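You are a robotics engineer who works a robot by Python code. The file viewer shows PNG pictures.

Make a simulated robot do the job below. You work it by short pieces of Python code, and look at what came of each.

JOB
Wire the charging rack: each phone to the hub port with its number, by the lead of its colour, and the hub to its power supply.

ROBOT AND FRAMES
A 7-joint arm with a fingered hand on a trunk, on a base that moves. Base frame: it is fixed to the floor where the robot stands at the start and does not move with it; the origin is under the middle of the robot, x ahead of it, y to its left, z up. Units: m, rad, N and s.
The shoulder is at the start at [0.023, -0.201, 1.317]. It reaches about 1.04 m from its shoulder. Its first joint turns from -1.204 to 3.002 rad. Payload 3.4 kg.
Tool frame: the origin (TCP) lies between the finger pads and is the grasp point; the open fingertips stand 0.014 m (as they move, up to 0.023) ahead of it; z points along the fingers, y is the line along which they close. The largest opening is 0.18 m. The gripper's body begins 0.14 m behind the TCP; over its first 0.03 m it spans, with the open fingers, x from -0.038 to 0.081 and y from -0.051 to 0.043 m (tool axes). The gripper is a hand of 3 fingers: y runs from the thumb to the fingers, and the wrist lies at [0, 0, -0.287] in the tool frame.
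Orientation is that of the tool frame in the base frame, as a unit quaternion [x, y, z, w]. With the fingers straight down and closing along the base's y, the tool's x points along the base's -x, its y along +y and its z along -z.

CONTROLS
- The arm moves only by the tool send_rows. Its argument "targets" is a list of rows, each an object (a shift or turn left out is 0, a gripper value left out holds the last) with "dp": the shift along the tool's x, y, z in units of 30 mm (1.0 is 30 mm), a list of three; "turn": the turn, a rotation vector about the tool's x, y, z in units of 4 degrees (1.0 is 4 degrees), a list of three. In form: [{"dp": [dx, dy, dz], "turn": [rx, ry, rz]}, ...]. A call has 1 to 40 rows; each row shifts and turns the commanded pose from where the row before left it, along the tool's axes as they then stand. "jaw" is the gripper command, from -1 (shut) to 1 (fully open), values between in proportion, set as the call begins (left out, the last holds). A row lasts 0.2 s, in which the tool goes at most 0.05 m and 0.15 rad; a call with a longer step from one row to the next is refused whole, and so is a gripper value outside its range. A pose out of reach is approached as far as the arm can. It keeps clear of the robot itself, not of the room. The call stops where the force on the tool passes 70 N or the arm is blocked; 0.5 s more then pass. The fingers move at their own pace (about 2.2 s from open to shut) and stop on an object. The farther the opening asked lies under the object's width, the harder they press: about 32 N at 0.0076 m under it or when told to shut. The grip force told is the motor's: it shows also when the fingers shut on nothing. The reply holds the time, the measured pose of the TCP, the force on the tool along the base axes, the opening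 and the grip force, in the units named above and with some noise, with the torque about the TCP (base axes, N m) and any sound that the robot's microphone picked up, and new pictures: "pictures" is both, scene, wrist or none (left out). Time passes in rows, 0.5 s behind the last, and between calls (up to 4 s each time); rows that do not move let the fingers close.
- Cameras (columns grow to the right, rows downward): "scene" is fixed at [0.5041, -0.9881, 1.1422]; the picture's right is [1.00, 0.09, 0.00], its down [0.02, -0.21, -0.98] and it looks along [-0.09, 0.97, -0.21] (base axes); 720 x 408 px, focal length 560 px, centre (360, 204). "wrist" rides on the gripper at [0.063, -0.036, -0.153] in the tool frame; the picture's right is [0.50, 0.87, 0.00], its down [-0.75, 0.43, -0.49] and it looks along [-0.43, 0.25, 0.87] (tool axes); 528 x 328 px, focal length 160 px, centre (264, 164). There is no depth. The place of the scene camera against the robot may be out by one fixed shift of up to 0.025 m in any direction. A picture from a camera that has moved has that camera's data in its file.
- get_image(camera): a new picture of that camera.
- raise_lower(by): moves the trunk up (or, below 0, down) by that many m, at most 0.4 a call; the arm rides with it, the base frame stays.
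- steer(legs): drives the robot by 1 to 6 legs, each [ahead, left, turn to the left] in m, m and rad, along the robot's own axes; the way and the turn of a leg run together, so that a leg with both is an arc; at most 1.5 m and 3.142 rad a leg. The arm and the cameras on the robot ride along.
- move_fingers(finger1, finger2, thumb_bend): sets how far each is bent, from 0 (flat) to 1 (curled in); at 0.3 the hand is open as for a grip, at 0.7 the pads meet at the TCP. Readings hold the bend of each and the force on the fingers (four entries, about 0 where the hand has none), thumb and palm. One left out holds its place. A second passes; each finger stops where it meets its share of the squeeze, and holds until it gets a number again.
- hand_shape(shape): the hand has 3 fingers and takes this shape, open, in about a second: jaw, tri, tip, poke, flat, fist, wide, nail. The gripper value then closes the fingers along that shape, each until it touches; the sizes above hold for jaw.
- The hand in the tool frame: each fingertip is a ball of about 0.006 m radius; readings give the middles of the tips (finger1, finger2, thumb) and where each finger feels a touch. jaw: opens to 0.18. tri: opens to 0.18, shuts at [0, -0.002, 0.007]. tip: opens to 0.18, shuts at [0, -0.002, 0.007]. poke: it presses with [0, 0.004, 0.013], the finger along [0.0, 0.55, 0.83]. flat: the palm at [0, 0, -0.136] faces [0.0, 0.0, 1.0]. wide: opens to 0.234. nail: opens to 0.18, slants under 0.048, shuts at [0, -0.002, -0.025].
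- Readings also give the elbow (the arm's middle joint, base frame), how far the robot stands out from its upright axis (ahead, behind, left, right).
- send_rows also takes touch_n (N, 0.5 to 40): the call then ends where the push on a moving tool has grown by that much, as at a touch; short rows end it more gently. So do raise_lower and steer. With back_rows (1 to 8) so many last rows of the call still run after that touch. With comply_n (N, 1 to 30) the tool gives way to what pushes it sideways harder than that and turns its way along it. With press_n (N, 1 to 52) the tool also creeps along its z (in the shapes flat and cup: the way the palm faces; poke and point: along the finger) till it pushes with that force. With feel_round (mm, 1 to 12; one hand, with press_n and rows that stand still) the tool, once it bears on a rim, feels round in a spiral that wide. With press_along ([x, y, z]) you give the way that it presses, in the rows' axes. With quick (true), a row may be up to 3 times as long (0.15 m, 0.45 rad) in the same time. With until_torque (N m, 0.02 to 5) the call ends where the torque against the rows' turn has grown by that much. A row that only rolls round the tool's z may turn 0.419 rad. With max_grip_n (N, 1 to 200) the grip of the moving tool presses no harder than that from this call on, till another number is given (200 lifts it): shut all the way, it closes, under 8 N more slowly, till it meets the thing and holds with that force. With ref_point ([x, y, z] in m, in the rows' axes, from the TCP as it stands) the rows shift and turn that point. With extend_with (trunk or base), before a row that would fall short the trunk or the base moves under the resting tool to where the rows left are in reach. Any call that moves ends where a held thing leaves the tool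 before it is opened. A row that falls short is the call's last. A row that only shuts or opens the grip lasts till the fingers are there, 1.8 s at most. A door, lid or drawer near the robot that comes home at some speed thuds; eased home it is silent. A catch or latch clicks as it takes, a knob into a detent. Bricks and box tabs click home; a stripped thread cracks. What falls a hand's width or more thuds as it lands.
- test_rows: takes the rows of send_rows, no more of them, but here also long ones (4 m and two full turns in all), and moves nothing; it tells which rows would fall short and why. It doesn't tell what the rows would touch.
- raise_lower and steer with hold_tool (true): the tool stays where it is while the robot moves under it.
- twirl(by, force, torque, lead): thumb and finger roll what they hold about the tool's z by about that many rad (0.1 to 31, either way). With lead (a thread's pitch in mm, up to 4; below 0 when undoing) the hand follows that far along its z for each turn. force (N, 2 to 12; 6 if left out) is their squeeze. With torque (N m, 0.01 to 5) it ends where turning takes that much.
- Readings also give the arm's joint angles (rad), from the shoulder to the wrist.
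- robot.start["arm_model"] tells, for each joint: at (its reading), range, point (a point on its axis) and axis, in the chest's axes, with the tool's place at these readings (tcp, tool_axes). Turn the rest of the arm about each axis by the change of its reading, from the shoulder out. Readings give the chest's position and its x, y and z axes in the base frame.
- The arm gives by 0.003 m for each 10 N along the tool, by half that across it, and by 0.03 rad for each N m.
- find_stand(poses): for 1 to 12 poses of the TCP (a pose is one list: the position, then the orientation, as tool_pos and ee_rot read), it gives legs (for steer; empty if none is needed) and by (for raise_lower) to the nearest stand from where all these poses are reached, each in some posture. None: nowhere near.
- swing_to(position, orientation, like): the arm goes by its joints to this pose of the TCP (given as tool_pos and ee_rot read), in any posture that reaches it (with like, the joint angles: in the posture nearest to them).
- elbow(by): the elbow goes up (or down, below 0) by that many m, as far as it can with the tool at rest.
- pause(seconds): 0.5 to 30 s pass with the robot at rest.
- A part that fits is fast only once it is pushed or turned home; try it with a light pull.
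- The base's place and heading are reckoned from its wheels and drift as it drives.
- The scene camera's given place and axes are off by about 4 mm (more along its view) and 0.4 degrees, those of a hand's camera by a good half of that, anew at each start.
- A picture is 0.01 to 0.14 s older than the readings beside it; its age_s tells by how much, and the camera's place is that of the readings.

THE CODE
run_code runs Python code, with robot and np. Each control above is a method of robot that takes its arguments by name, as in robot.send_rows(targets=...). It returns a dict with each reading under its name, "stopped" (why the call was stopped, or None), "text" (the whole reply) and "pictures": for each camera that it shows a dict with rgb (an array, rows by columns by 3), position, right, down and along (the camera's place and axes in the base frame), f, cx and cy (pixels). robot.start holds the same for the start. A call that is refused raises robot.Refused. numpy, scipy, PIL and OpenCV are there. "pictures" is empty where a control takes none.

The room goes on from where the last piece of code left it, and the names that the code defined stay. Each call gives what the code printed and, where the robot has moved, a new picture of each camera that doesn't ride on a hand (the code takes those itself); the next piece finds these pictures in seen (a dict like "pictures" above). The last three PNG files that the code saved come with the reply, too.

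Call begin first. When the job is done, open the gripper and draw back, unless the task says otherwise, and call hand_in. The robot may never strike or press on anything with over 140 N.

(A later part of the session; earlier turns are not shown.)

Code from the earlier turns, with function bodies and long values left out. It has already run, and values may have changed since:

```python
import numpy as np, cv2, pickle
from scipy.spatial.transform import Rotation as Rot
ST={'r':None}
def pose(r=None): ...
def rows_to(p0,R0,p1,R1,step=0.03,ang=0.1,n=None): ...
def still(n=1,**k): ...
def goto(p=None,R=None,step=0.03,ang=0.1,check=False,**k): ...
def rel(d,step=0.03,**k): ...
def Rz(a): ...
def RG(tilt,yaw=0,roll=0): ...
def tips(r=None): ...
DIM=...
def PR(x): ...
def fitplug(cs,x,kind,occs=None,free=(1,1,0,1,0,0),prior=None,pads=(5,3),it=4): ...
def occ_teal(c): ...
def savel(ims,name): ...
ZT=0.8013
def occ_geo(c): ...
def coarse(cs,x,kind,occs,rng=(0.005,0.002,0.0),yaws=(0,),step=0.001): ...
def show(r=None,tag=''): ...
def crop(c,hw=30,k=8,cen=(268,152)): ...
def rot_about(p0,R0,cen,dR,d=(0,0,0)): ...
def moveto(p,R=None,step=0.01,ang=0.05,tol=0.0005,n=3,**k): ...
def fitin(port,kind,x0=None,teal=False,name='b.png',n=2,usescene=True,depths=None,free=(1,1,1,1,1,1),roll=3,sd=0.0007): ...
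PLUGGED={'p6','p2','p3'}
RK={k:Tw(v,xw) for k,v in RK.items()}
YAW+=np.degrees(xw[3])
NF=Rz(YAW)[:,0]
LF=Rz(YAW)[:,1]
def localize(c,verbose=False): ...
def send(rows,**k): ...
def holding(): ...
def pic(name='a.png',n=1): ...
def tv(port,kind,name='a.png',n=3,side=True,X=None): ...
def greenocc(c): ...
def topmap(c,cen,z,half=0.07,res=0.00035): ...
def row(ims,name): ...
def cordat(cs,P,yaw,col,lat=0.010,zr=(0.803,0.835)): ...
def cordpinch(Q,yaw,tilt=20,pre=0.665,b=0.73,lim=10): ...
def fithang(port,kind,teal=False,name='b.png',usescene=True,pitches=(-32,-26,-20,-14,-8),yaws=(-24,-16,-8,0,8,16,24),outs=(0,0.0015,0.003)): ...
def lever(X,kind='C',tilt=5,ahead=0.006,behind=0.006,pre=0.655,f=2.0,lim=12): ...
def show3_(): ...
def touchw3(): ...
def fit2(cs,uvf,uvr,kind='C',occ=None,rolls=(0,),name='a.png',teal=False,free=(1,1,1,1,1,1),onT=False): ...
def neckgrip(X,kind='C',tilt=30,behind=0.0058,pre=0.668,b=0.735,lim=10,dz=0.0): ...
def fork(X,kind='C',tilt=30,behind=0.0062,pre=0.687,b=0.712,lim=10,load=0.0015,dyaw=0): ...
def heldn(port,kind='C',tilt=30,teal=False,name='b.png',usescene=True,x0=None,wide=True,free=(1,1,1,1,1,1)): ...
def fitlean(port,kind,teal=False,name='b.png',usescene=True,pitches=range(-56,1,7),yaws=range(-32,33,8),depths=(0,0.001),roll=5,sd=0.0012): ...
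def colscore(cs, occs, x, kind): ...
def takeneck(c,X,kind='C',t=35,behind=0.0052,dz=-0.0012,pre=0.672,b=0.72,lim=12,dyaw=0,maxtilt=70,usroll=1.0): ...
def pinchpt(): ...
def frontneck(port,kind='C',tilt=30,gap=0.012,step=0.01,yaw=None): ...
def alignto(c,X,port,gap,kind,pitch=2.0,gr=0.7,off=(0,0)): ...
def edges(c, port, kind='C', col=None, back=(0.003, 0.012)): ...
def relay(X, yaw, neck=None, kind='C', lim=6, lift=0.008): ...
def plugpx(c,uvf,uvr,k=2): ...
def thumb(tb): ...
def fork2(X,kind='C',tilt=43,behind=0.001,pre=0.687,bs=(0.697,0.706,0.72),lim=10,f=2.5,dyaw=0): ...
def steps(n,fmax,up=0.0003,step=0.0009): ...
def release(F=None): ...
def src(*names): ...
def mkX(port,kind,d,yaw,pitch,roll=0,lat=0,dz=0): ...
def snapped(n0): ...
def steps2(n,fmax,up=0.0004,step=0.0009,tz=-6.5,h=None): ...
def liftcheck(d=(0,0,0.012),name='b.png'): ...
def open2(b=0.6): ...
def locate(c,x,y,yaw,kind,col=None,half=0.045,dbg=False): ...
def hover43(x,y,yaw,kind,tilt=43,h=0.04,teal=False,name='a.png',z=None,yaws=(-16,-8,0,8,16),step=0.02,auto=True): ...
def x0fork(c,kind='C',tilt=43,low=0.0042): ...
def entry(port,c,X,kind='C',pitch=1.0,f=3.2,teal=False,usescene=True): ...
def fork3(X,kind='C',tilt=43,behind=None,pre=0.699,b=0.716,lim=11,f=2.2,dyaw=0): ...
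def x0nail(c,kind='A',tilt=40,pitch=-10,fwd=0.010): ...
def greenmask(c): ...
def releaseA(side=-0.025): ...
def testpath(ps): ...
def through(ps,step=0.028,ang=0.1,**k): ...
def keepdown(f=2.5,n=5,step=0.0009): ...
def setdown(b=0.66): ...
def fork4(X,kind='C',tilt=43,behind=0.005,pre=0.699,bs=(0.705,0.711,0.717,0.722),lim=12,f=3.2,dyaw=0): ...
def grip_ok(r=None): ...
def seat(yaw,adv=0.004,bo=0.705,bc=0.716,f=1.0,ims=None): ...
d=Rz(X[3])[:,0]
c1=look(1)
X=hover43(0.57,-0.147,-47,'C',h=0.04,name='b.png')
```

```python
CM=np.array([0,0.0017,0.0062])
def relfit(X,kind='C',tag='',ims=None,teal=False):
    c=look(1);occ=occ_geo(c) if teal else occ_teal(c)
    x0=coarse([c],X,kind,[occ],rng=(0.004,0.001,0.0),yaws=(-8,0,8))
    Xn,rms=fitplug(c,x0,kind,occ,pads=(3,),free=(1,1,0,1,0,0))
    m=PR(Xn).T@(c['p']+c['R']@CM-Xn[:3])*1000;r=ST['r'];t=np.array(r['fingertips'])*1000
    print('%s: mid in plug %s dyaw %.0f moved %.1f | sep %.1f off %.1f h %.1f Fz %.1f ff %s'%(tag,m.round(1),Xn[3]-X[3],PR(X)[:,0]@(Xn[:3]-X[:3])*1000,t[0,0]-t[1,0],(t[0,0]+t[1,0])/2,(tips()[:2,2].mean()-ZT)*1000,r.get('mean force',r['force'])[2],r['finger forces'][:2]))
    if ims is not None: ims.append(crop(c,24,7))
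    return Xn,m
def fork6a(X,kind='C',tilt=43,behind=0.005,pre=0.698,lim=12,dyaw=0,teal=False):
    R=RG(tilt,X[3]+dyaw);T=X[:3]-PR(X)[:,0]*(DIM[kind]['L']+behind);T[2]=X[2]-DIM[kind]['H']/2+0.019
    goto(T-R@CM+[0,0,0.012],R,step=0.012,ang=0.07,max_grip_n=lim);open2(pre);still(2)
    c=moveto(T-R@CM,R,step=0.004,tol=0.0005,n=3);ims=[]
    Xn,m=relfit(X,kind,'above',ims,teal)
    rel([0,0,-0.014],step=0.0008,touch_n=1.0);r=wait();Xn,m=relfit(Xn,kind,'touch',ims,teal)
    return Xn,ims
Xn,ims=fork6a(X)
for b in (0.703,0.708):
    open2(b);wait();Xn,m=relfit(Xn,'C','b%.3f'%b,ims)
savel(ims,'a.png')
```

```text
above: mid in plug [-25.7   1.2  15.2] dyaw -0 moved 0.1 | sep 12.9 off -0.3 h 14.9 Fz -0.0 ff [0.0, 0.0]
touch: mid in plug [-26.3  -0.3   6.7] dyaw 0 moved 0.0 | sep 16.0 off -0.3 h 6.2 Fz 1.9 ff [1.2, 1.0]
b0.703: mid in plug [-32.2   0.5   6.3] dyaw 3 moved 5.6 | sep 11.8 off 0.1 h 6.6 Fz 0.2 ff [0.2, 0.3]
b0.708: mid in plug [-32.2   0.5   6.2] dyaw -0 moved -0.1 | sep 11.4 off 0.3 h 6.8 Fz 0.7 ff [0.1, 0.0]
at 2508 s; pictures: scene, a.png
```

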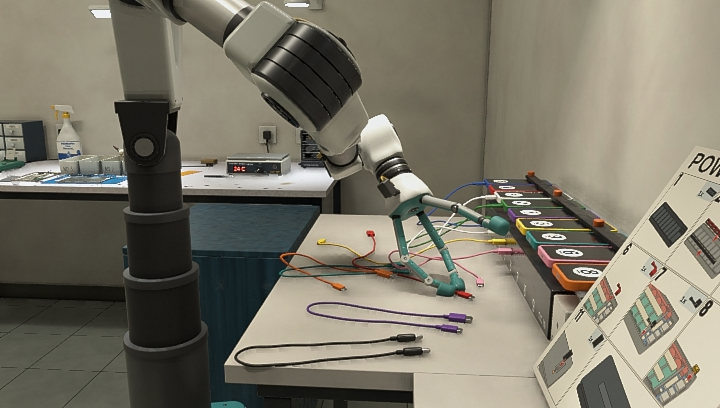

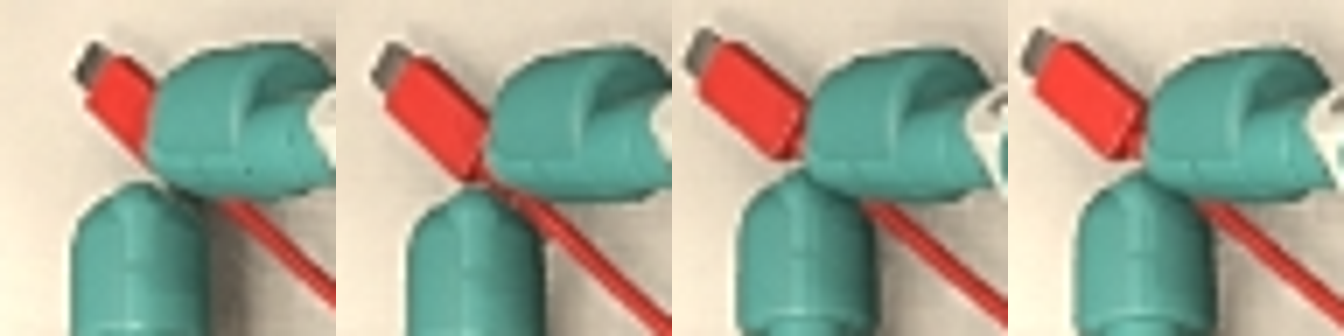

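```python
open2(0.66); rel([0,0,0.012],step=0.005); open2()
m_=Xn[:3]-PR(Xn)[:,0]*0.01
X=hover43(m_[0],m_[1],Xn[3],'C',h=0.04,name='b.png')
Xn,ims=fork6a(X,behind=0.0058,pre=0.704)
keepdown(2.0,n=2); Xn,m=relfit(Xn,'C','down',ims)
open2(0.714);wait();Xn,m=relfit(Xn,'C','b0.714',ims)
savel(ims,'a.png')
```

```text
!! stopped in row 3: the held thing left the tool; the commanded pose is now the measured one
!! stopped in row 2: the held thing left the tool; the commanded pose is now the measured one
STOPPED stopped in row 2: the held thing left the tool; the commanded pose is now the measured one
blob [ 0.5759 -0.1485] -43.2 area 1.31
plug [  0.5838  -0.1558   0.8042 -44.3659   0.       0.    ] rms 0.42 mid [ 0.5766 -0.1488  0.8042] joints [0.976, 0.784, -1.756, 2.051, 0.408, -1.861, -0.688]
above: mid in plug [-26.5   2.5  17.1] dyaw 2 moved -1.0 | sep 11.7 off -0.3 h 16.7 Fz 0.7 ff [0.1, 0.0]
touch: mid in plug [-28.2   1.4   7.2] dyaw 1 moved 2.4 | sep 10.3 off 1.6 h 6.7 Fz 1.5 ff [0.7, 1.2]
down: mid in plug [-29.2   0.1   6.4] dyaw 1 moved 0.1 | sep 10.0 off -0.1 h 7.3 Fz 2.5 ff [2.0, 1.2]
b0.714: mid in plug [-29.4  -2.7   6. ] dyaw -8 moved 1.0 | sep 8.0 off 0.5 h 9.5 Fz 0.9 ff [0.1, 0.1]
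at 2526 s; pictures: scene, b.png, a.png
```

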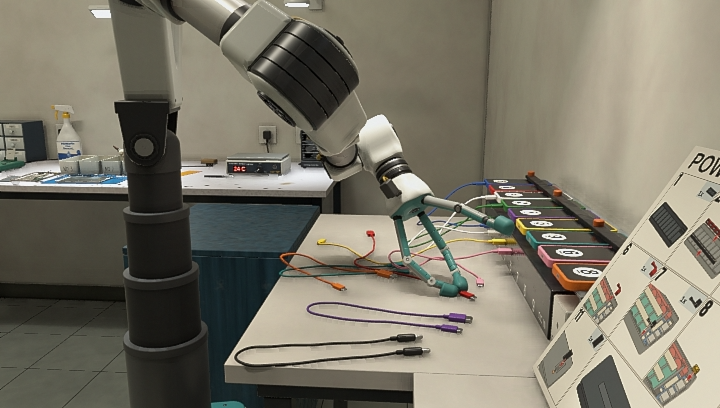

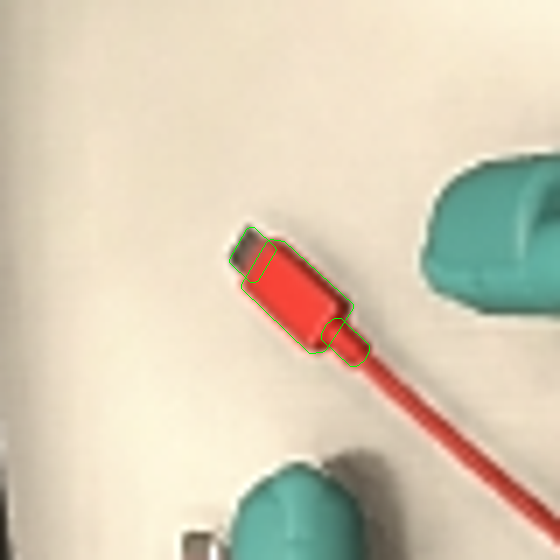

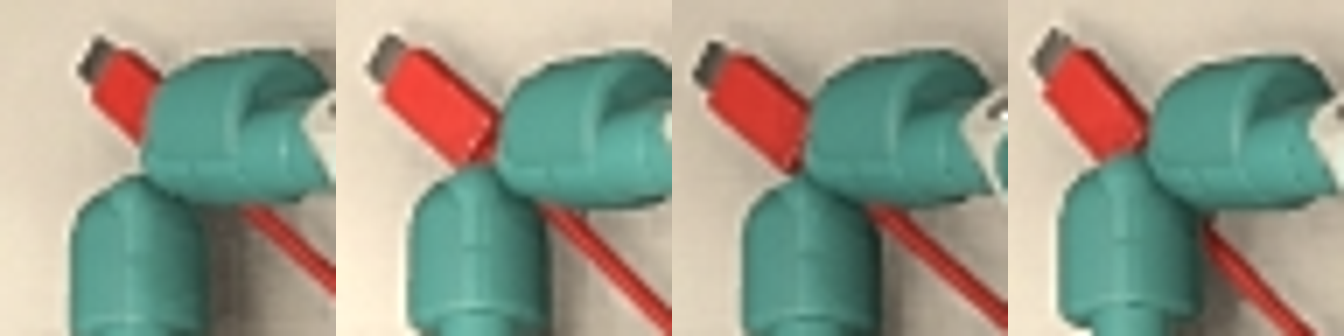

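```python
def reopen(Xn,kind='C',teal=False,name='b.png'):
    open2(0.66); rel([0,0,0.004],step=0.004); still(1); rel([0,0,0.008],step=0.005); open2()
    m_=Xn[:3]-PR(Xn)[:,0]*DIM[kind]['L']/2
    return hover43(m_[0],m_[1],Xn[3],kind,h=0.04,name=name,teal=teal)
X=reopen(Xn)
Xn,ims=fork6a(X,behind=0.0075,pre=0.696)
keepdown(3.0,n=3); Xn,m=relfit(Xn,'C','down',ims)
open2(0.716);wait();Xn,m=relfit(Xn,'C','b0.716',ims)
savel(ims,'a.png'); show()
```

```text
blob [ 0.5833 -0.1442] -51.9 area 1.27
plug [  0.5901  -0.1523   0.8042 -52.992    0.       0.    ] rms 0.42 mid [ 0.584  -0.1442  0.8042] joints [0.976, 0.763, -1.7, 2.046, 0.466, -1.922, -0.658]
above: mid in plug [-27.7  -1.   16.5] dyaw 0 moved -0.0 | sep 14.9 off -0.6 h 17.5 Fz -0.5 ff [0.1, 0.0]
touch: mid in plug [-26.8   0.1   6. ] dyaw 2 moved 0.4 | sep 14.7 off -0.8 h 4.6 Fz 2.3 ff [1.0, 1.3]
down: mid in plug [-27.8  -0.1   5.5] dyaw -0 moved 0.5 | sep 15.7 off 0.4 h 6.3 Fz 3.6 ff [2.2, 2.1]
b0.716: mid in plug [-31.3  -0.2   4. ] dyaw 3 moved 3.6 | sep 7.6 off -0.5 h 5.9 Fz 2.5 ff [3.1, 3.9]
 F [1.06, 0.34, 2.49] ff [3.1, 3.9] tips [ 3.3  2.2  6.3 -4.3  1.7  7.4] mid 574.4 -131.7 h5.9 tch [ 2. -2. -5.  0. -2. -3.]
at 2545 s; pictures: scene, b.png, a.png
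```

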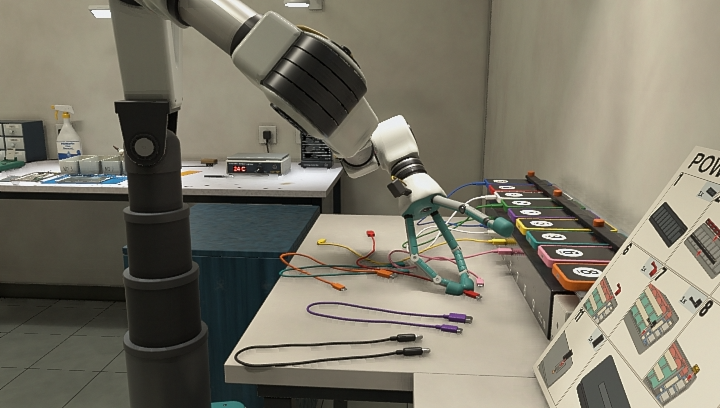

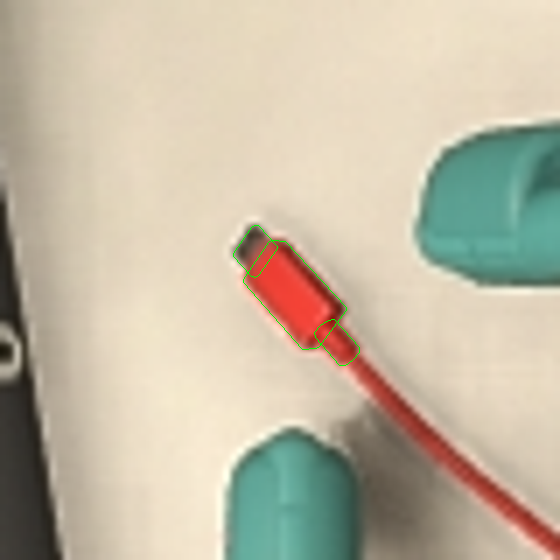

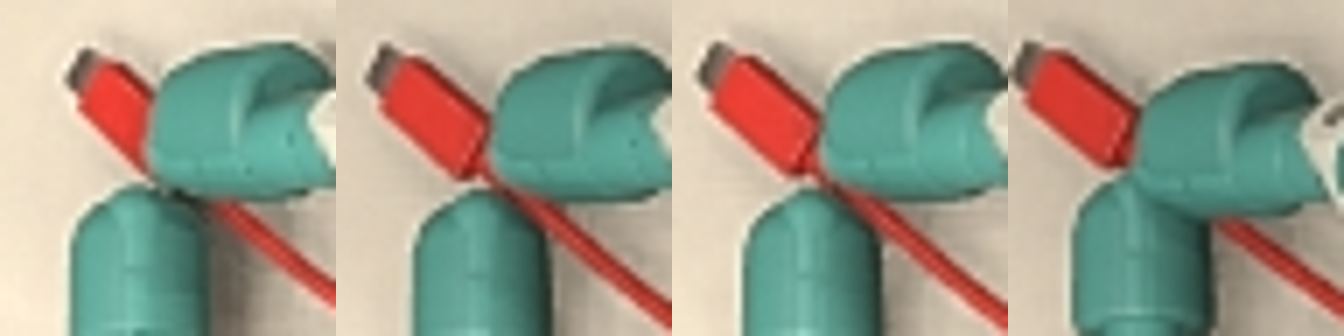

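```python
liftcheck((-0.003,0.004,0.010)); show(wait(1.5),'later')
```

```text
!! stopped in row 4: the held thing left the tool; the commanded pose is now the measured one
lift F [0.0, 0.13, -0.24] ff [0.0, 0.1] tips [ 3.6  2.   5.5 -4.1  2.1  5.6] mid 572.7 -128.8 h12.3 tch [nan nan nan nan nan nan]  
later F [-0.1, 0.12, 0.07] ff [0.1, 0.1] tips [ 3.6  2.   5.5 -4.1  2.1  5.6] mid 572.8 -128.7 h12.3 tch [nan nan nan nan nan nan]
at 2549 s; pictures: scene, b.png
```

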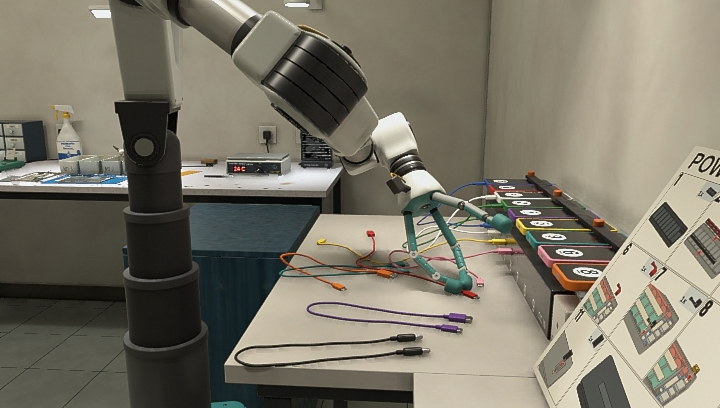

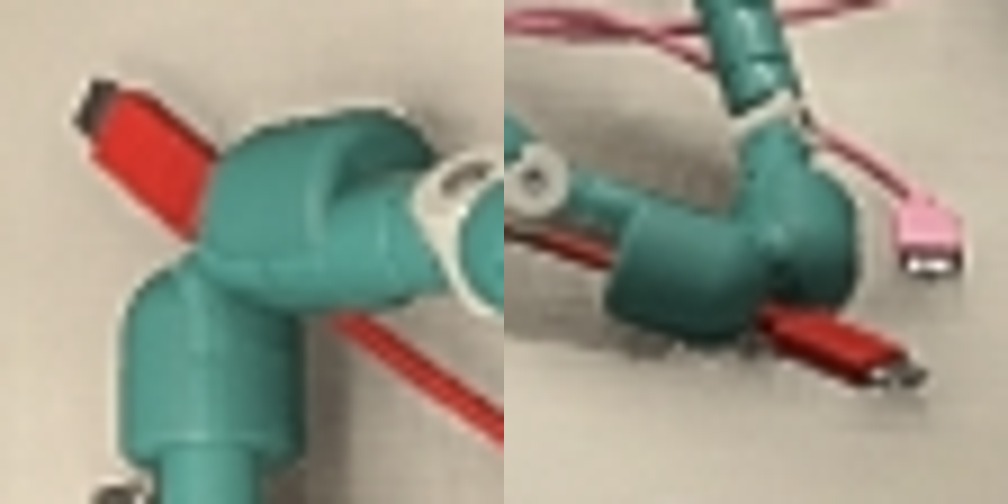

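```python
X=reopen(Xn)
Xn,ims=fork6a(X,behind=0.0092,pre=0.698)
keepdown(2.3,n=3); Xn,m=relfit(Xn,'C','down',ims)
open2(0.716);wait();Xn,m=relfit(Xn,'C','b0.716',ims)
savel(ims,'a.png'); show()
```

```text
blob [ 0.5835 -0.1459] -48.1 area 1.27
plug [  0.5905  -0.1537   0.8042 -49.229    0.       0.    ] rms 0.42 mid [ 0.584  -0.146   0.8042] joints [0.972, 0.761, -1.695, 2.033, 0.449, -1.909, -0.684]
above: mid in plug [-30.1  -1.   15.7] dyaw -1 moved -0.8 | sep 15.5 off -0.2 h 16.1 Fz 0.2 ff [0.0, 0.0]
touch: mid in plug [-29.3  -0.2   6.3] dyaw 2 moved 1.1 | sep 14.5 off 0.5 h 5.1 Fz 2.1 ff [1.1, 1.4]
down: mid in plug [-29.3  -0.1   6.3] dyaw 0 moved 0.0 | sep 14.5 off 0.5 h 5.1 Fz 2.4 ff [1.2, 1.3]
b0.716: mid in plug [-32.3  -0.3   5.9] dyaw -1 moved 2.6 | sep 8.1 off -0.2 h 8.1 Fz 0.6 ff [0.0, 0.0]
 F [0.44, 0.18, 0.61] ff [0.0, 0.0] tips [ 3.9  3.   6.4 -4.2 -0.3  5.8] mid 571.1 -132.6 h8.1 tch [nan nan nan nan nan nan]
at 2565 s; pictures: scene, b.png, a.png
```

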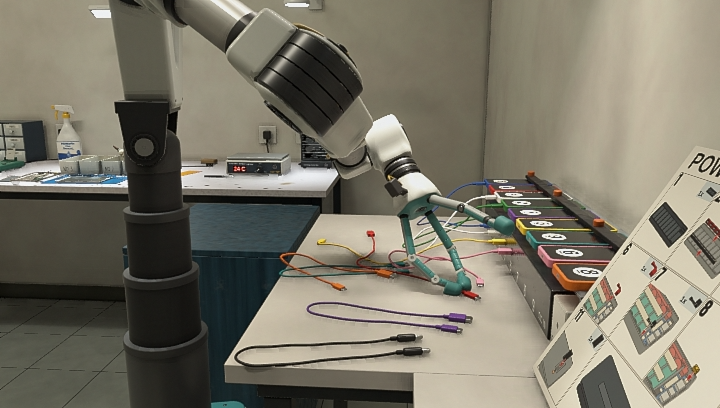

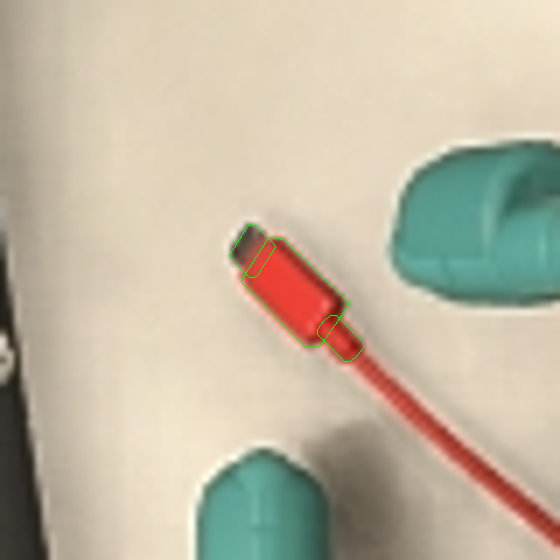

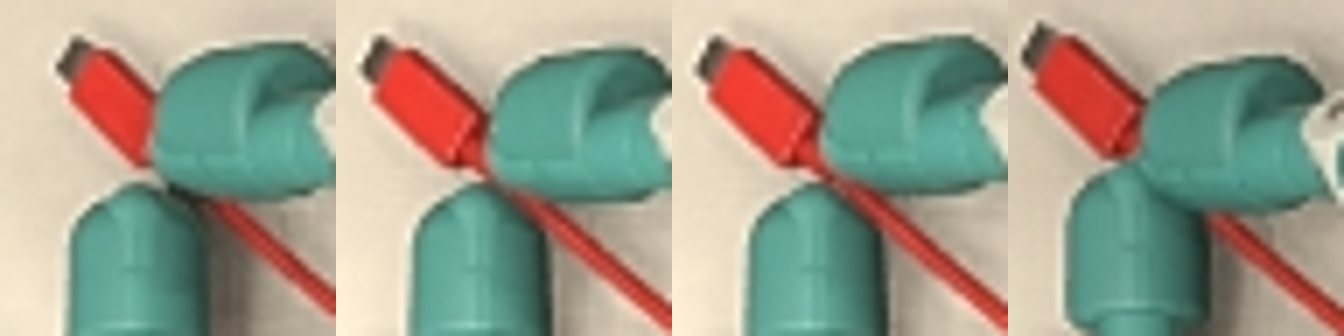

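```python
X=reopen(Xn)
Xn,ims=fork6a(X,behind=0.0038,pre=0.691)
keepdown(3.2,n=3); Xn,m=relfit(Xn,'C','down',ims)
open2(0.718);wait();Xn,m=relfit(Xn,'C','b0.718',ims)
savel(ims,'a.png'); show()
if grip_ok(): liftcheck((-0.003,0.004,0.012))
```

```text
blob [ 0.5849 -0.148 ] -47.0 area 1.27
plug [  0.5922  -0.1556   0.8042 -48.3642   0.       0.    ] rms 0.43 mid [ 0.5855 -0.148   0.8042] joints [0.958, 0.761, -1.679, 2.033, 0.447, -1.922, -0.674]
above: mid in plug [-25.4  -0.   16.5] dyaw 0 moved 1.2 | sep 15.5 off -0.0 h 16.3 Fz -0.1 ff [0.0, 0.1]
touch: mid in plug [-26.7  -0.1   6.1] dyaw -1 moved 0.9 | sep 14.3 off -0.4 h 7.0 Fz 2.2 ff [1.4, 0.8]
down: mid in plug [-29.6   0.3   5.6] dyaw 5 moved 3.5 | sep 14.6 off 0.5 h 6.8 Fz 4.0 ff [1.8, 2.4]
b0.718: mid in plug [-29.1   0.6   3.8] dyaw 1 moved -0.1 | sep 10.1 off -0.2 h 5.7 Fz 0.6 ff [5.6, 5.6]
 F [-0.24, 0.53, 0.59] ff [5.6, 5.6] tips [ 4.9  1.8  5.1 -5.2  1.1  6.5] mid 577.4 -138.7 h5.7 tch [ 4.  0. -5. -1. -3. -4.]  
lift F [-0.18, 0.22, -0.38] ff [6.0, 5.6] tips [ 4.9  1.8  5.1 -3.7  1.8  5.9] mid 572.4 -135.0 h18.6 tch [ 4. -0. -5. -0. -2. -5.]
at 2587 s; pictures: scene, a.png, b.png
```

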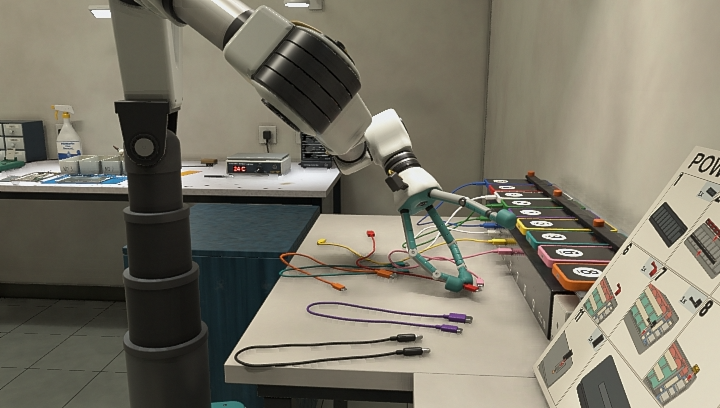

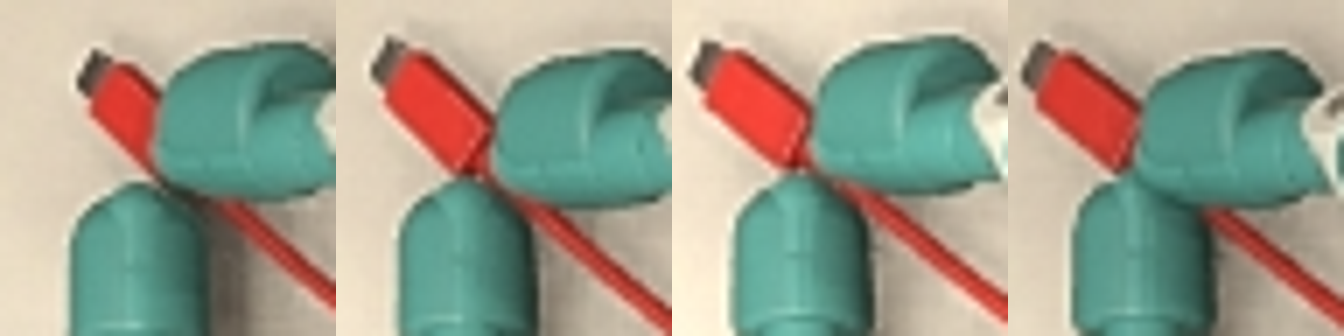

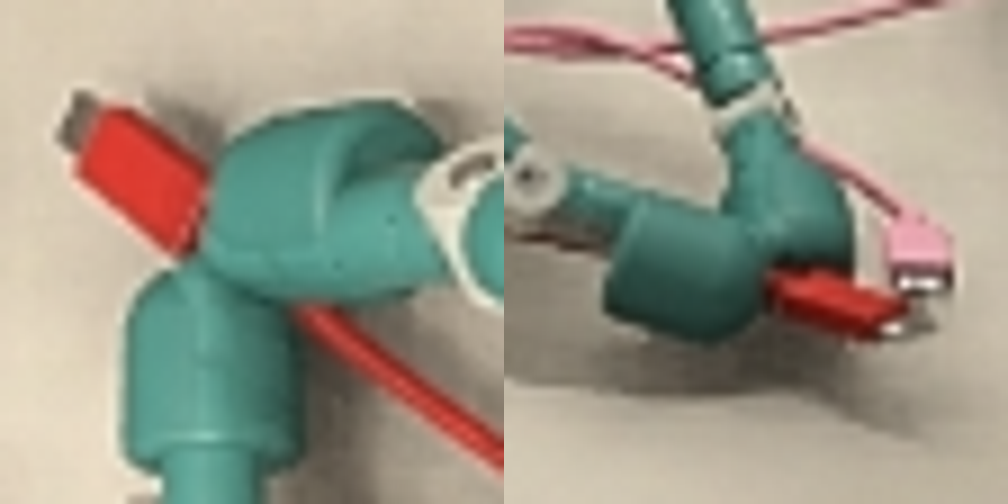

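```python
port='red'
path=[((0.555,-0.115,0.875),RG(43,-40)),((0.50,0.0,0.935),RG(43,-22)),((0.49,0.14,0.945),RG(43,-3)),((0.53,0.245,0.935),RG(43,3)),((0.585,0.243,0.913),RG(43,YAW))]
r=through(path,step=0.024,ang=0.08); show(tag='there'); holding()
frontneck(port,tilt=43,gap=0.012,step=0.012); holding()
def x0fork(c,kind='C',tilt=43,low=0.0042):
    mid=c['p']+c['R']@CM;Rh=c['R']@RG(tilt).T
    return np.r_[mid+Rh@[DIM[kind]['L']+0.0088,0,-low],Rot.from_matrix(Rh).as_euler('ZYX',degrees=True)]
c=localize(look(2)); c,X=heldn(port,tilt=43,x0=x0fork(c))
```

```text
rows 23
there F [-0.7, 0.7, -0.1] ff [6.4, 6.1] tips [ 4.9  1.8  5.1 -3.4  2.7  5.6] mid 584.1 243.9 h108.0 tch [ 3.  3. -7.  3. -1. -4.]  
front F [-0.21, 0.07, 0.38] ff [6.6, 6.3] tips [ 4.9  1.8  5.1 -3.4  2.7  5.6] mid 618.5 241.1 h101.6 tch [ 4.  3. -7.  2. -2. -5.]  
heldn tip [-4.6  4.   1.6] [ 8.3 -2.7  2.6] rms 0.52 pinch [-29.8   0.6   0.6]
at 2594 s; pictures: scene, b.png
```

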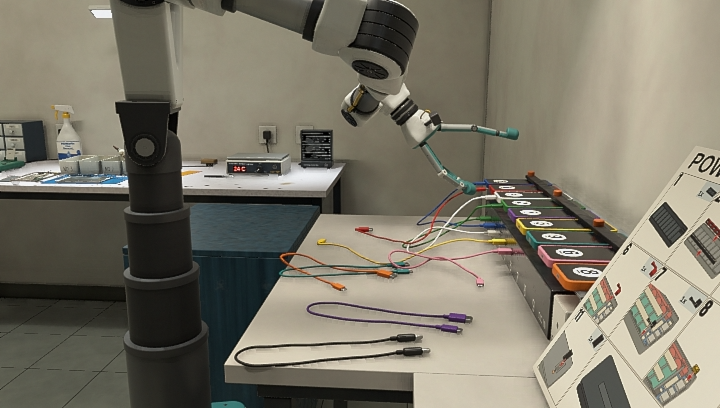

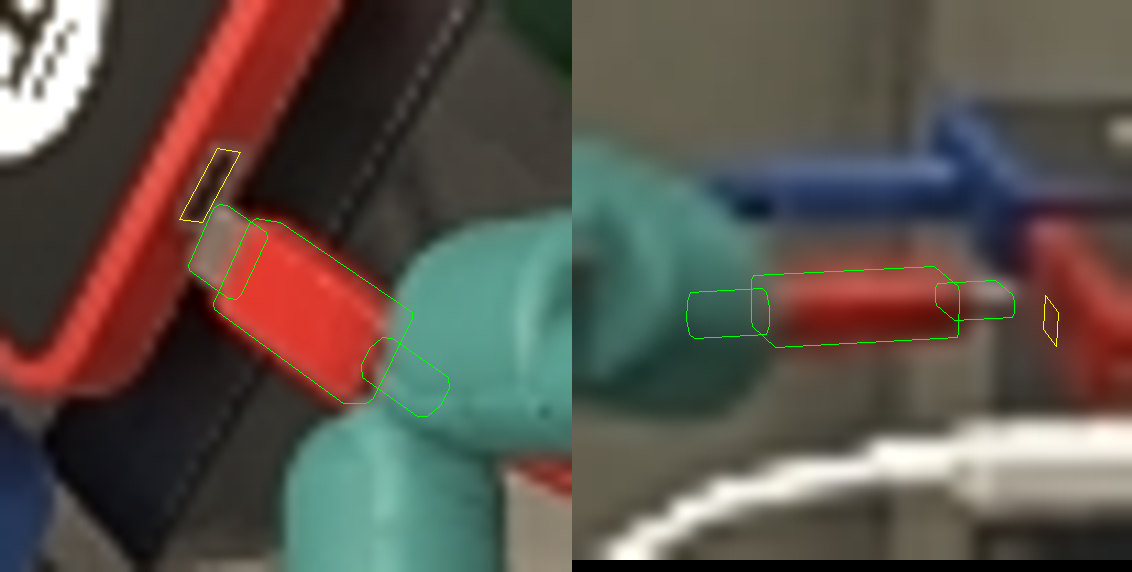

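```python
c,X=entry(port,c,X)
```

```text
heldn tip [-5.6 -0.5 -0.5] [ 0.5  0.2 -0. ] rms 0.50 pinch [-29.7   0.5   1.2]
appr [-1.3  0.5  1.2]
appr [-3.  -0.5  0. ]
appr [-2.6 -0.  -0.3]
touch F [-0.84, -0.15, -0.39] ff [6.9, 6.7] tips [ 5.   3.7  5.3 -3.4  2.7  5.6] mid 623.1 242.8 h100.2 tch [ 4.  1. -6.  0. -3. -6.]  
p0 F [-0.48, 0.0, -0.42] ff [6.9, 6.9] tips [ 5.   3.7  5.3 -3.4  2.7  5.6] mid 623.1 242.7 h100.1 tch [ 3.  1. -6.  1. -3. -6.]  
p1 F [-1.81, 0.27, -0.24] ff [7.1, 6.9] tips [ 6.2  1.9  5.7 -4.3  3.8  6.3] mid 624.2 243.0 h99.9 tch [ 2.  2. -7.  1. -4. -4.]  
p2 F [-2.81, -0.03, -0.29] ff [7.2, 7.2] tips [ 6.1  4.   7.6 -4.3  3.8  6.3] mid 625.7 241.8 h101.0 tch [ 1.  3. -4.  1. -3. -5.]  
p3 F [-2.89, 0.22, -0.54] ff [7.2, 7.4] tips [ 6.1  4.   7.6 -3.3  4.5  7.4] mid 626.1 241.7 h100.4 tch [ 2.  3. -5.  2. -3. -5.]  
p4 F [-3.48, 0.15, -0.69] ff [8.5, 7.4] tips [ 6.1  4.   7.6 -4.4  4.7  7.1] mid 624.5 241.1 h99.0 tch [ 1.  3. -4.  1. -3. -4.]  
pred [ 2.7 -0.8 -0.1]
at 2606 s; pictures: scene, b.png, a.png
```

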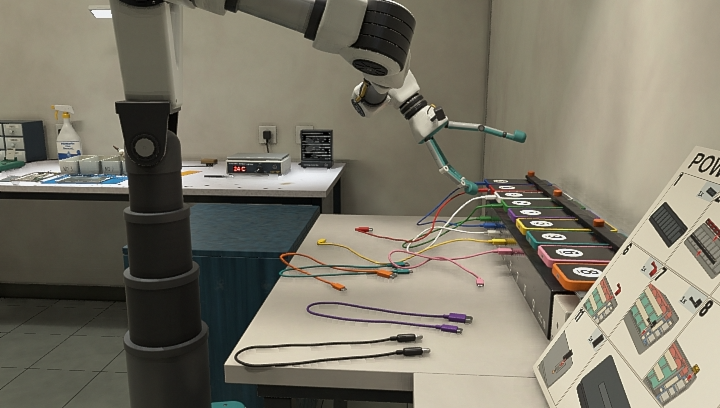

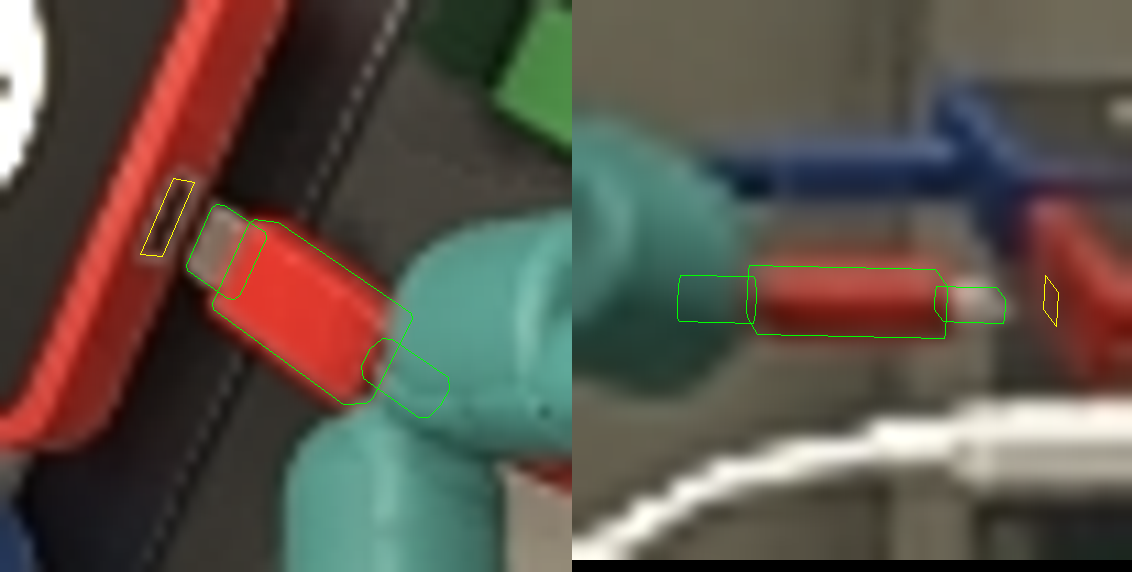

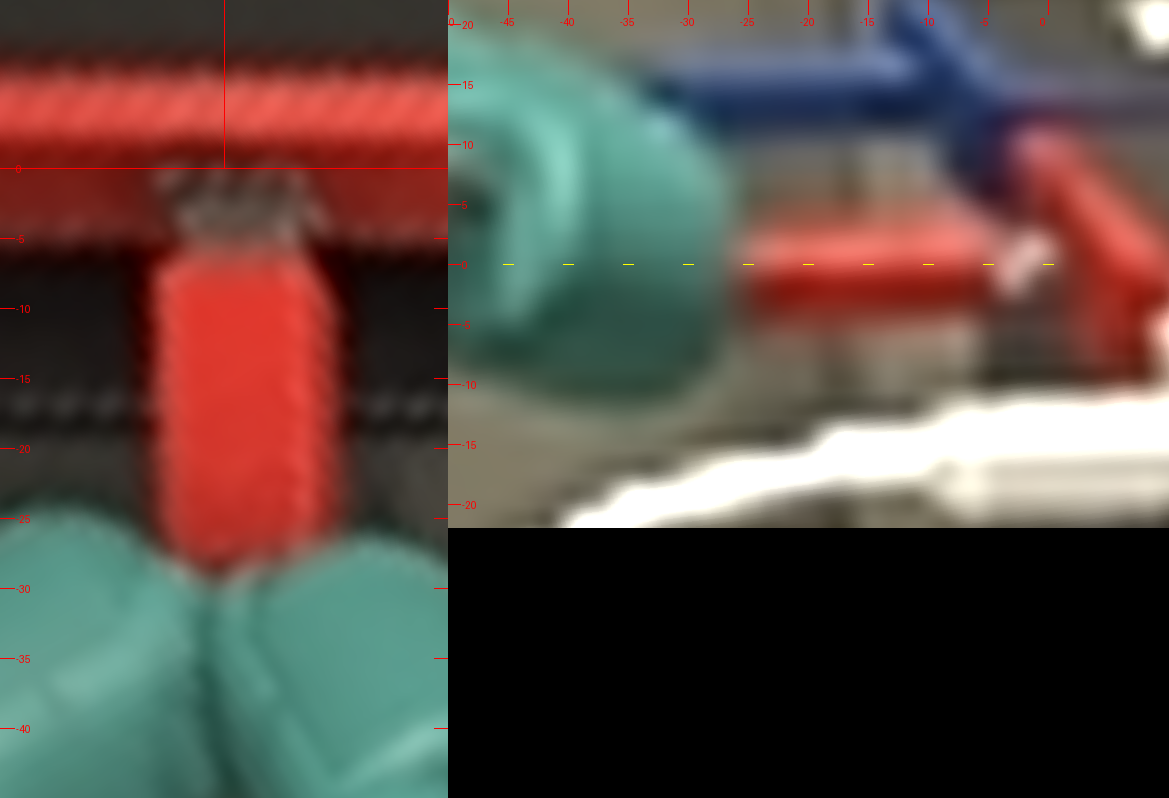

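```python
rel(LF*0.0004+[0,0,0.0006],step=0.001)
ok=steps2(7,7.0,up=0.0003,h=RK[port][2]+0.003,tz=-7.5)
c,X=fitin(port,'C',mkX(port,'C',0.002,1,-2),sd=0.001)
c=tv(port,'C')
```

```text
q0 F [-4.16, 0.12, -0.54] ff [7.6, 8.0] tips [ 6.1  4.   7.6 -3.3  6.1  6.6] mid 625.0 242.2 h100.2 tch [ 1.  3. -6.  3. -2. -5.]  
q1 F [-4.12, 0.01, -0.22] ff [7.6, 8.1] tips [ 6.1  4.   7.6 -3.3  6.1  6.6] mid 626.7 242.7 h102.1 tch [ 0.  2. -5.  1. -3. -5.]  
q2 F [-4.31, 0.06, -0.33] ff [7.6, 9.1] tips [ 6.1  4.   7.6 -3.   7.   7. ] mid 626.6 241.8 h101.7 tch [ 1.  2. -5.  2. -2. -5.]  
q3 F [-3.99, -0.42, -0.42] ff [7.5, 9.1] tips [ 6.1  4.   7.6 -3.   7.   7. ] mid 626.6 241.7 h101.7 tch [ 2.  1. -6.  2. -3. -4.]  
q4 F [-5.39, -0.48, -0.52] ff [7.9, 10.4] tips [ 6.1  4.   7.6 -3.4  9.   6.5] mid 627.1 242.4 h100.6 tch [ 0. -0. -6.  3. -3. -4.]  
q5 F [-5.91, -0.4, -0.44] ff [5.5, 8.3] tips [ 5.9  5.1  7.2 -3.3  9.4  7.4] mid 628.6 243.7 h100.9 tch [ 3. -1. -5.  4. -3. -4.]  
q6 F [-6.77, -1.25, -0.14] ff [6.8, 8.9] tips [ 5.9  5.1  7.2 -3.3  9.4  7.4] mid 629.3 242.7 h99.8 tch [ 5. -1. -5.  3. -3. -4.]  
fit [ 1.3 -1.7  0.1] rms 0.61 tip [ 2.8  0.2 -0.5]
at 2613 s; pictures: scene, b.png, a.png
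```

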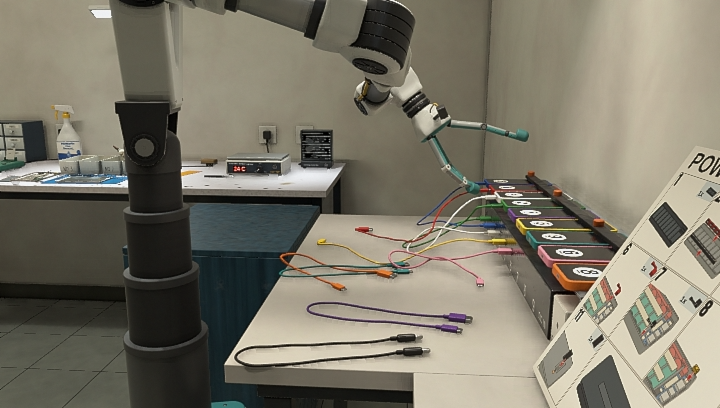

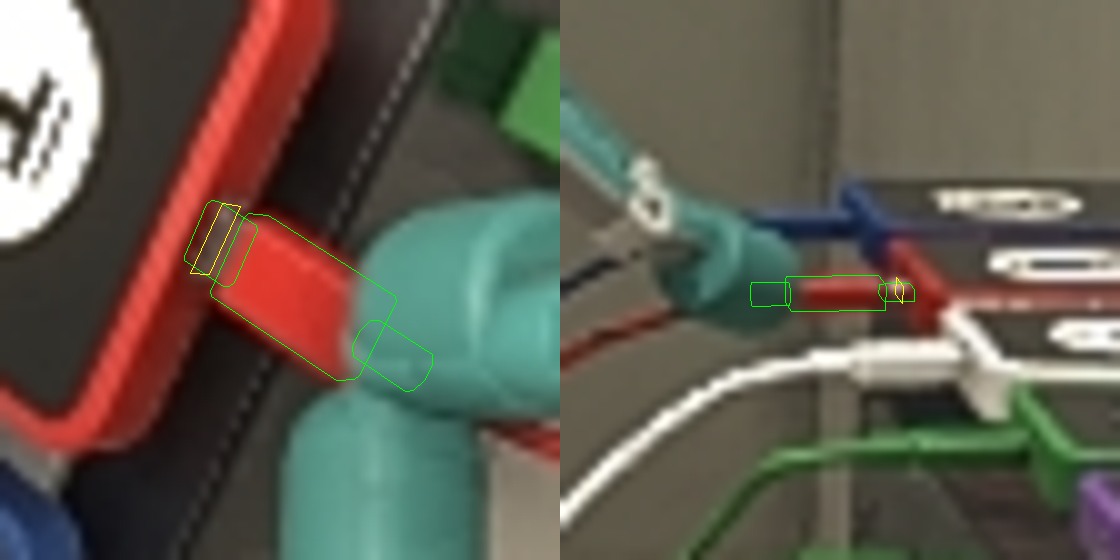

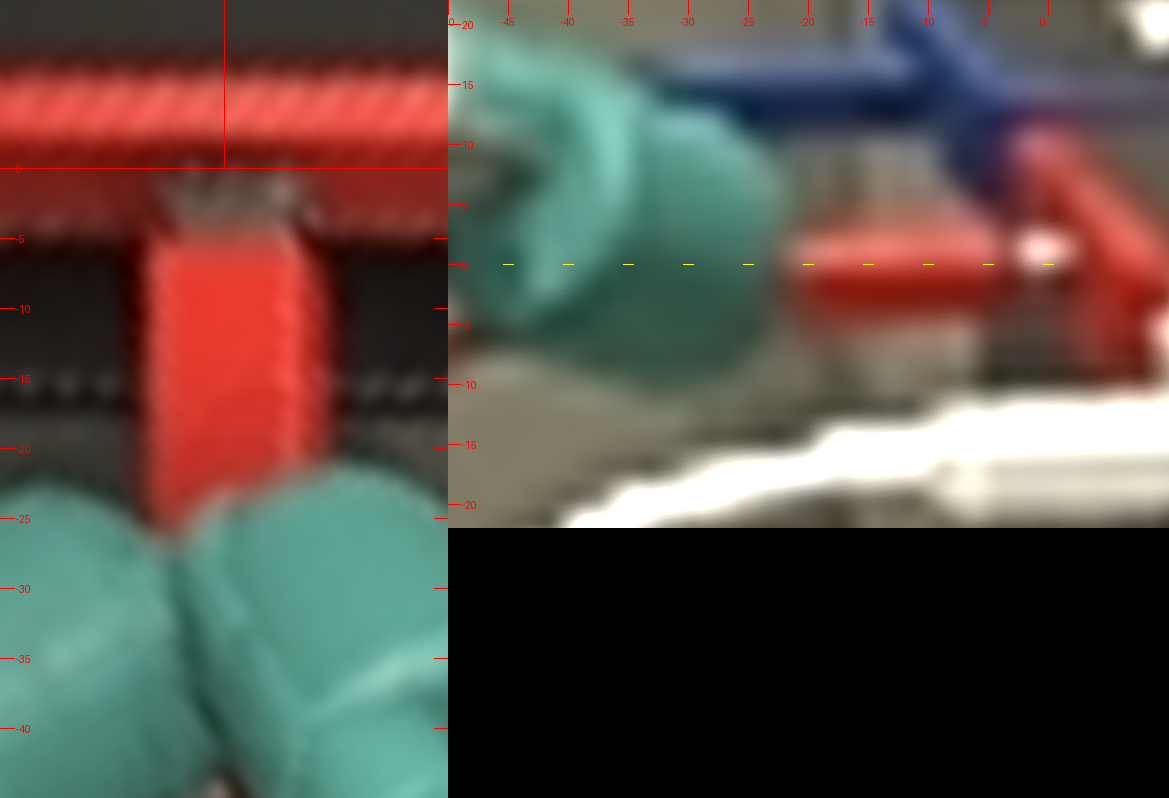

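```python
p0,R0=pose(); cen=tips()[:2].mean(0)+NF*0.005
p1,R1=rot_about(p0,R0,cen,Rz(4),d=-LF*0.0008)
send(rows_to(p0,R0,p1,R1,ang=0.02)); show(wait(),'turned')
ok=steps2(12,11.8,up=0.0003,h=RK[port][2]+0.0028,tz=-7.5)
c=tv(port,'C')
```

```text
turned F [-5.94, -1.08, 0.04] ff [5.7, 7.3] tips [ 6.1  5.5  8.1 -3.3  9.4  7.4] mid 628.5 240.6 h100.6 tch [ 4.  0. -5.  3. -2. -4.]  
q0 F [-7.19, -1.36, 0.25] ff [6.6, 8.0] tips [ 6.1  5.5  8.1 -3.3  9.4  7.4] mid 628.7 240.7 h100.4 tch [ 4. -2. -4.  3. -3. -4.]  
q1 F [-7.93, -1.9, -0.39] ff [7.4, 8.0] tips [ 6.1  5.5  8.1 -3.3 10.3  6.9] mid 628.6 242.8 h100.9 tch [ 4. -2. -4.  4. -2. -5.]  
q2 F [-8.88, -1.44, 0.1] ff [7.6, 8.7] tips [ 5.8  7.   7.4 -3.3 10.3  6.9] mid 628.3 243.0 h100.9 tch [ 5. -2. -4.  3. -2. -5.]  
q3 F [-10.18, -1.8, 0.68] ff [7.9, 10.5] tips [ 6.2  7.1  8.1 -3.3 10.3  6.9] mid 629.4 241.2 h98.9 tch [ 5. -1. -4.  4. -2. -6.]  
q4 F [-10.19, -1.72, -0.03] ff [7.9, 9.4] tips [ 6.9  7.6  7.9 -3.8 10.7  6.7] mid 628.3 241.8 h100.5 tch [ 4. -1. -5.  5. -2. -5.]  
q5 F [-10.79, -1.67, -0.16] ff [7.8, 9.0] tips [ 6.9  7.6  7.9 -3.8 10.7  6.7] mid 628.5 241.8 h100.9 tch [ 5. -1. -4.  4. -2. -5.]  
q6 F [-11.45, -2.49, 1.07] ff [8.1, 9.5] tips [ 6.9  7.6  7.9 -3.8 10.7  6.7] mid 630.1 240.7 h101.6 tch [ 4. -1. -4.  3. -3. -6.]  
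   >> heard: snap
q7 F [-8.31, -1.52, 0.11] ff [6.7, 8.0] tips [ 6.9  7.6  7.9 -3.8 10.7  6.7] mid 632.6 241.9 h101.6 tch [ 4. -0. -4.  3. -2. -5.]  
SNAP
at 2623 s; pictures: scene, a.png
```

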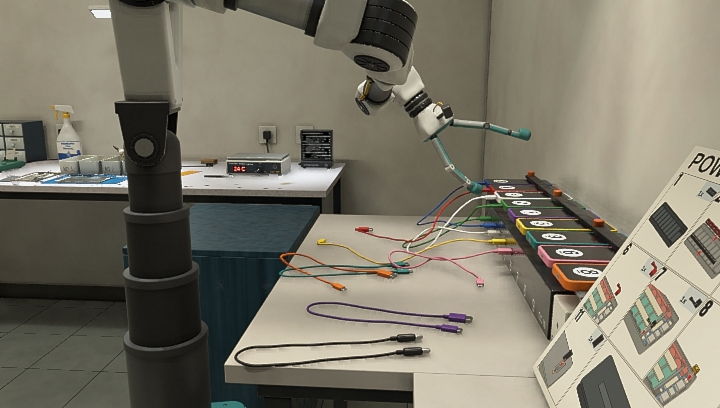

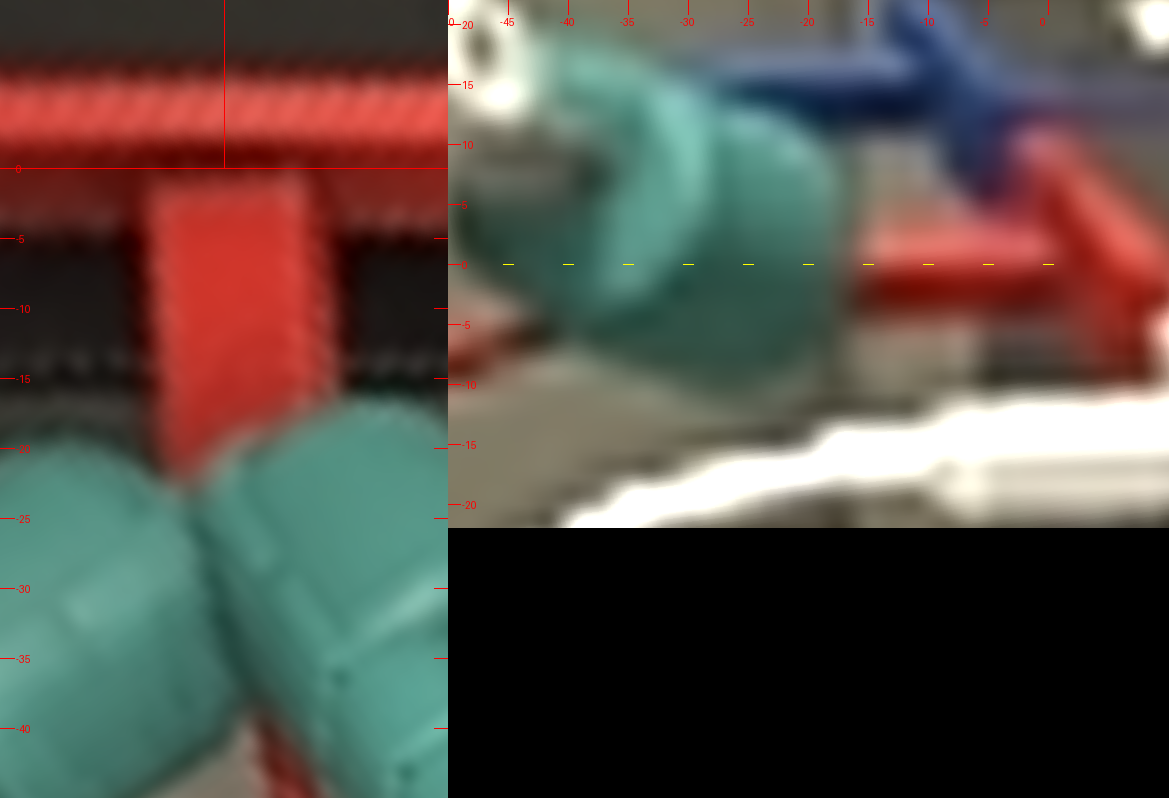

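```python
ok=steps2(2,9.8,up=0.0004,tz=-8)
release(); PLUGGED.add('red')
c=tv(port,'C')
rel([-0.04,0,0.04],step=0.02); open2()
goto(np.array([0.46,0.24,0.95]),RG(20,20),step=0.03,ang=0.08); thumb(0.3); still(2)
c=pic('b.png'); row([topmap(c,(0.44,0.18),ZT+0.003,half=0.16,res=0.0004)],'c.png')
```

```text
q0 F [-10.4, -1.61, 0.31] ff [7.7, 9.2] tips [ 6.9  7.6  7.9 -3.8 10.7  6.7] mid 632.9 242.1 h101.5 tch [ 4. -1. -4.  4. -1. -6.]  
eased F [-2.51, 1.23, 0.04] ff [0.0, 5.6] tips [-1.3 -1.8  4.6 -1.7  8.6  7.1] mid 634.3 245.1 h104.1 tch [nan nan nan  3. -2. -2.]
at 2636 s; pictures: scene, a.png, b.png, c.png
```

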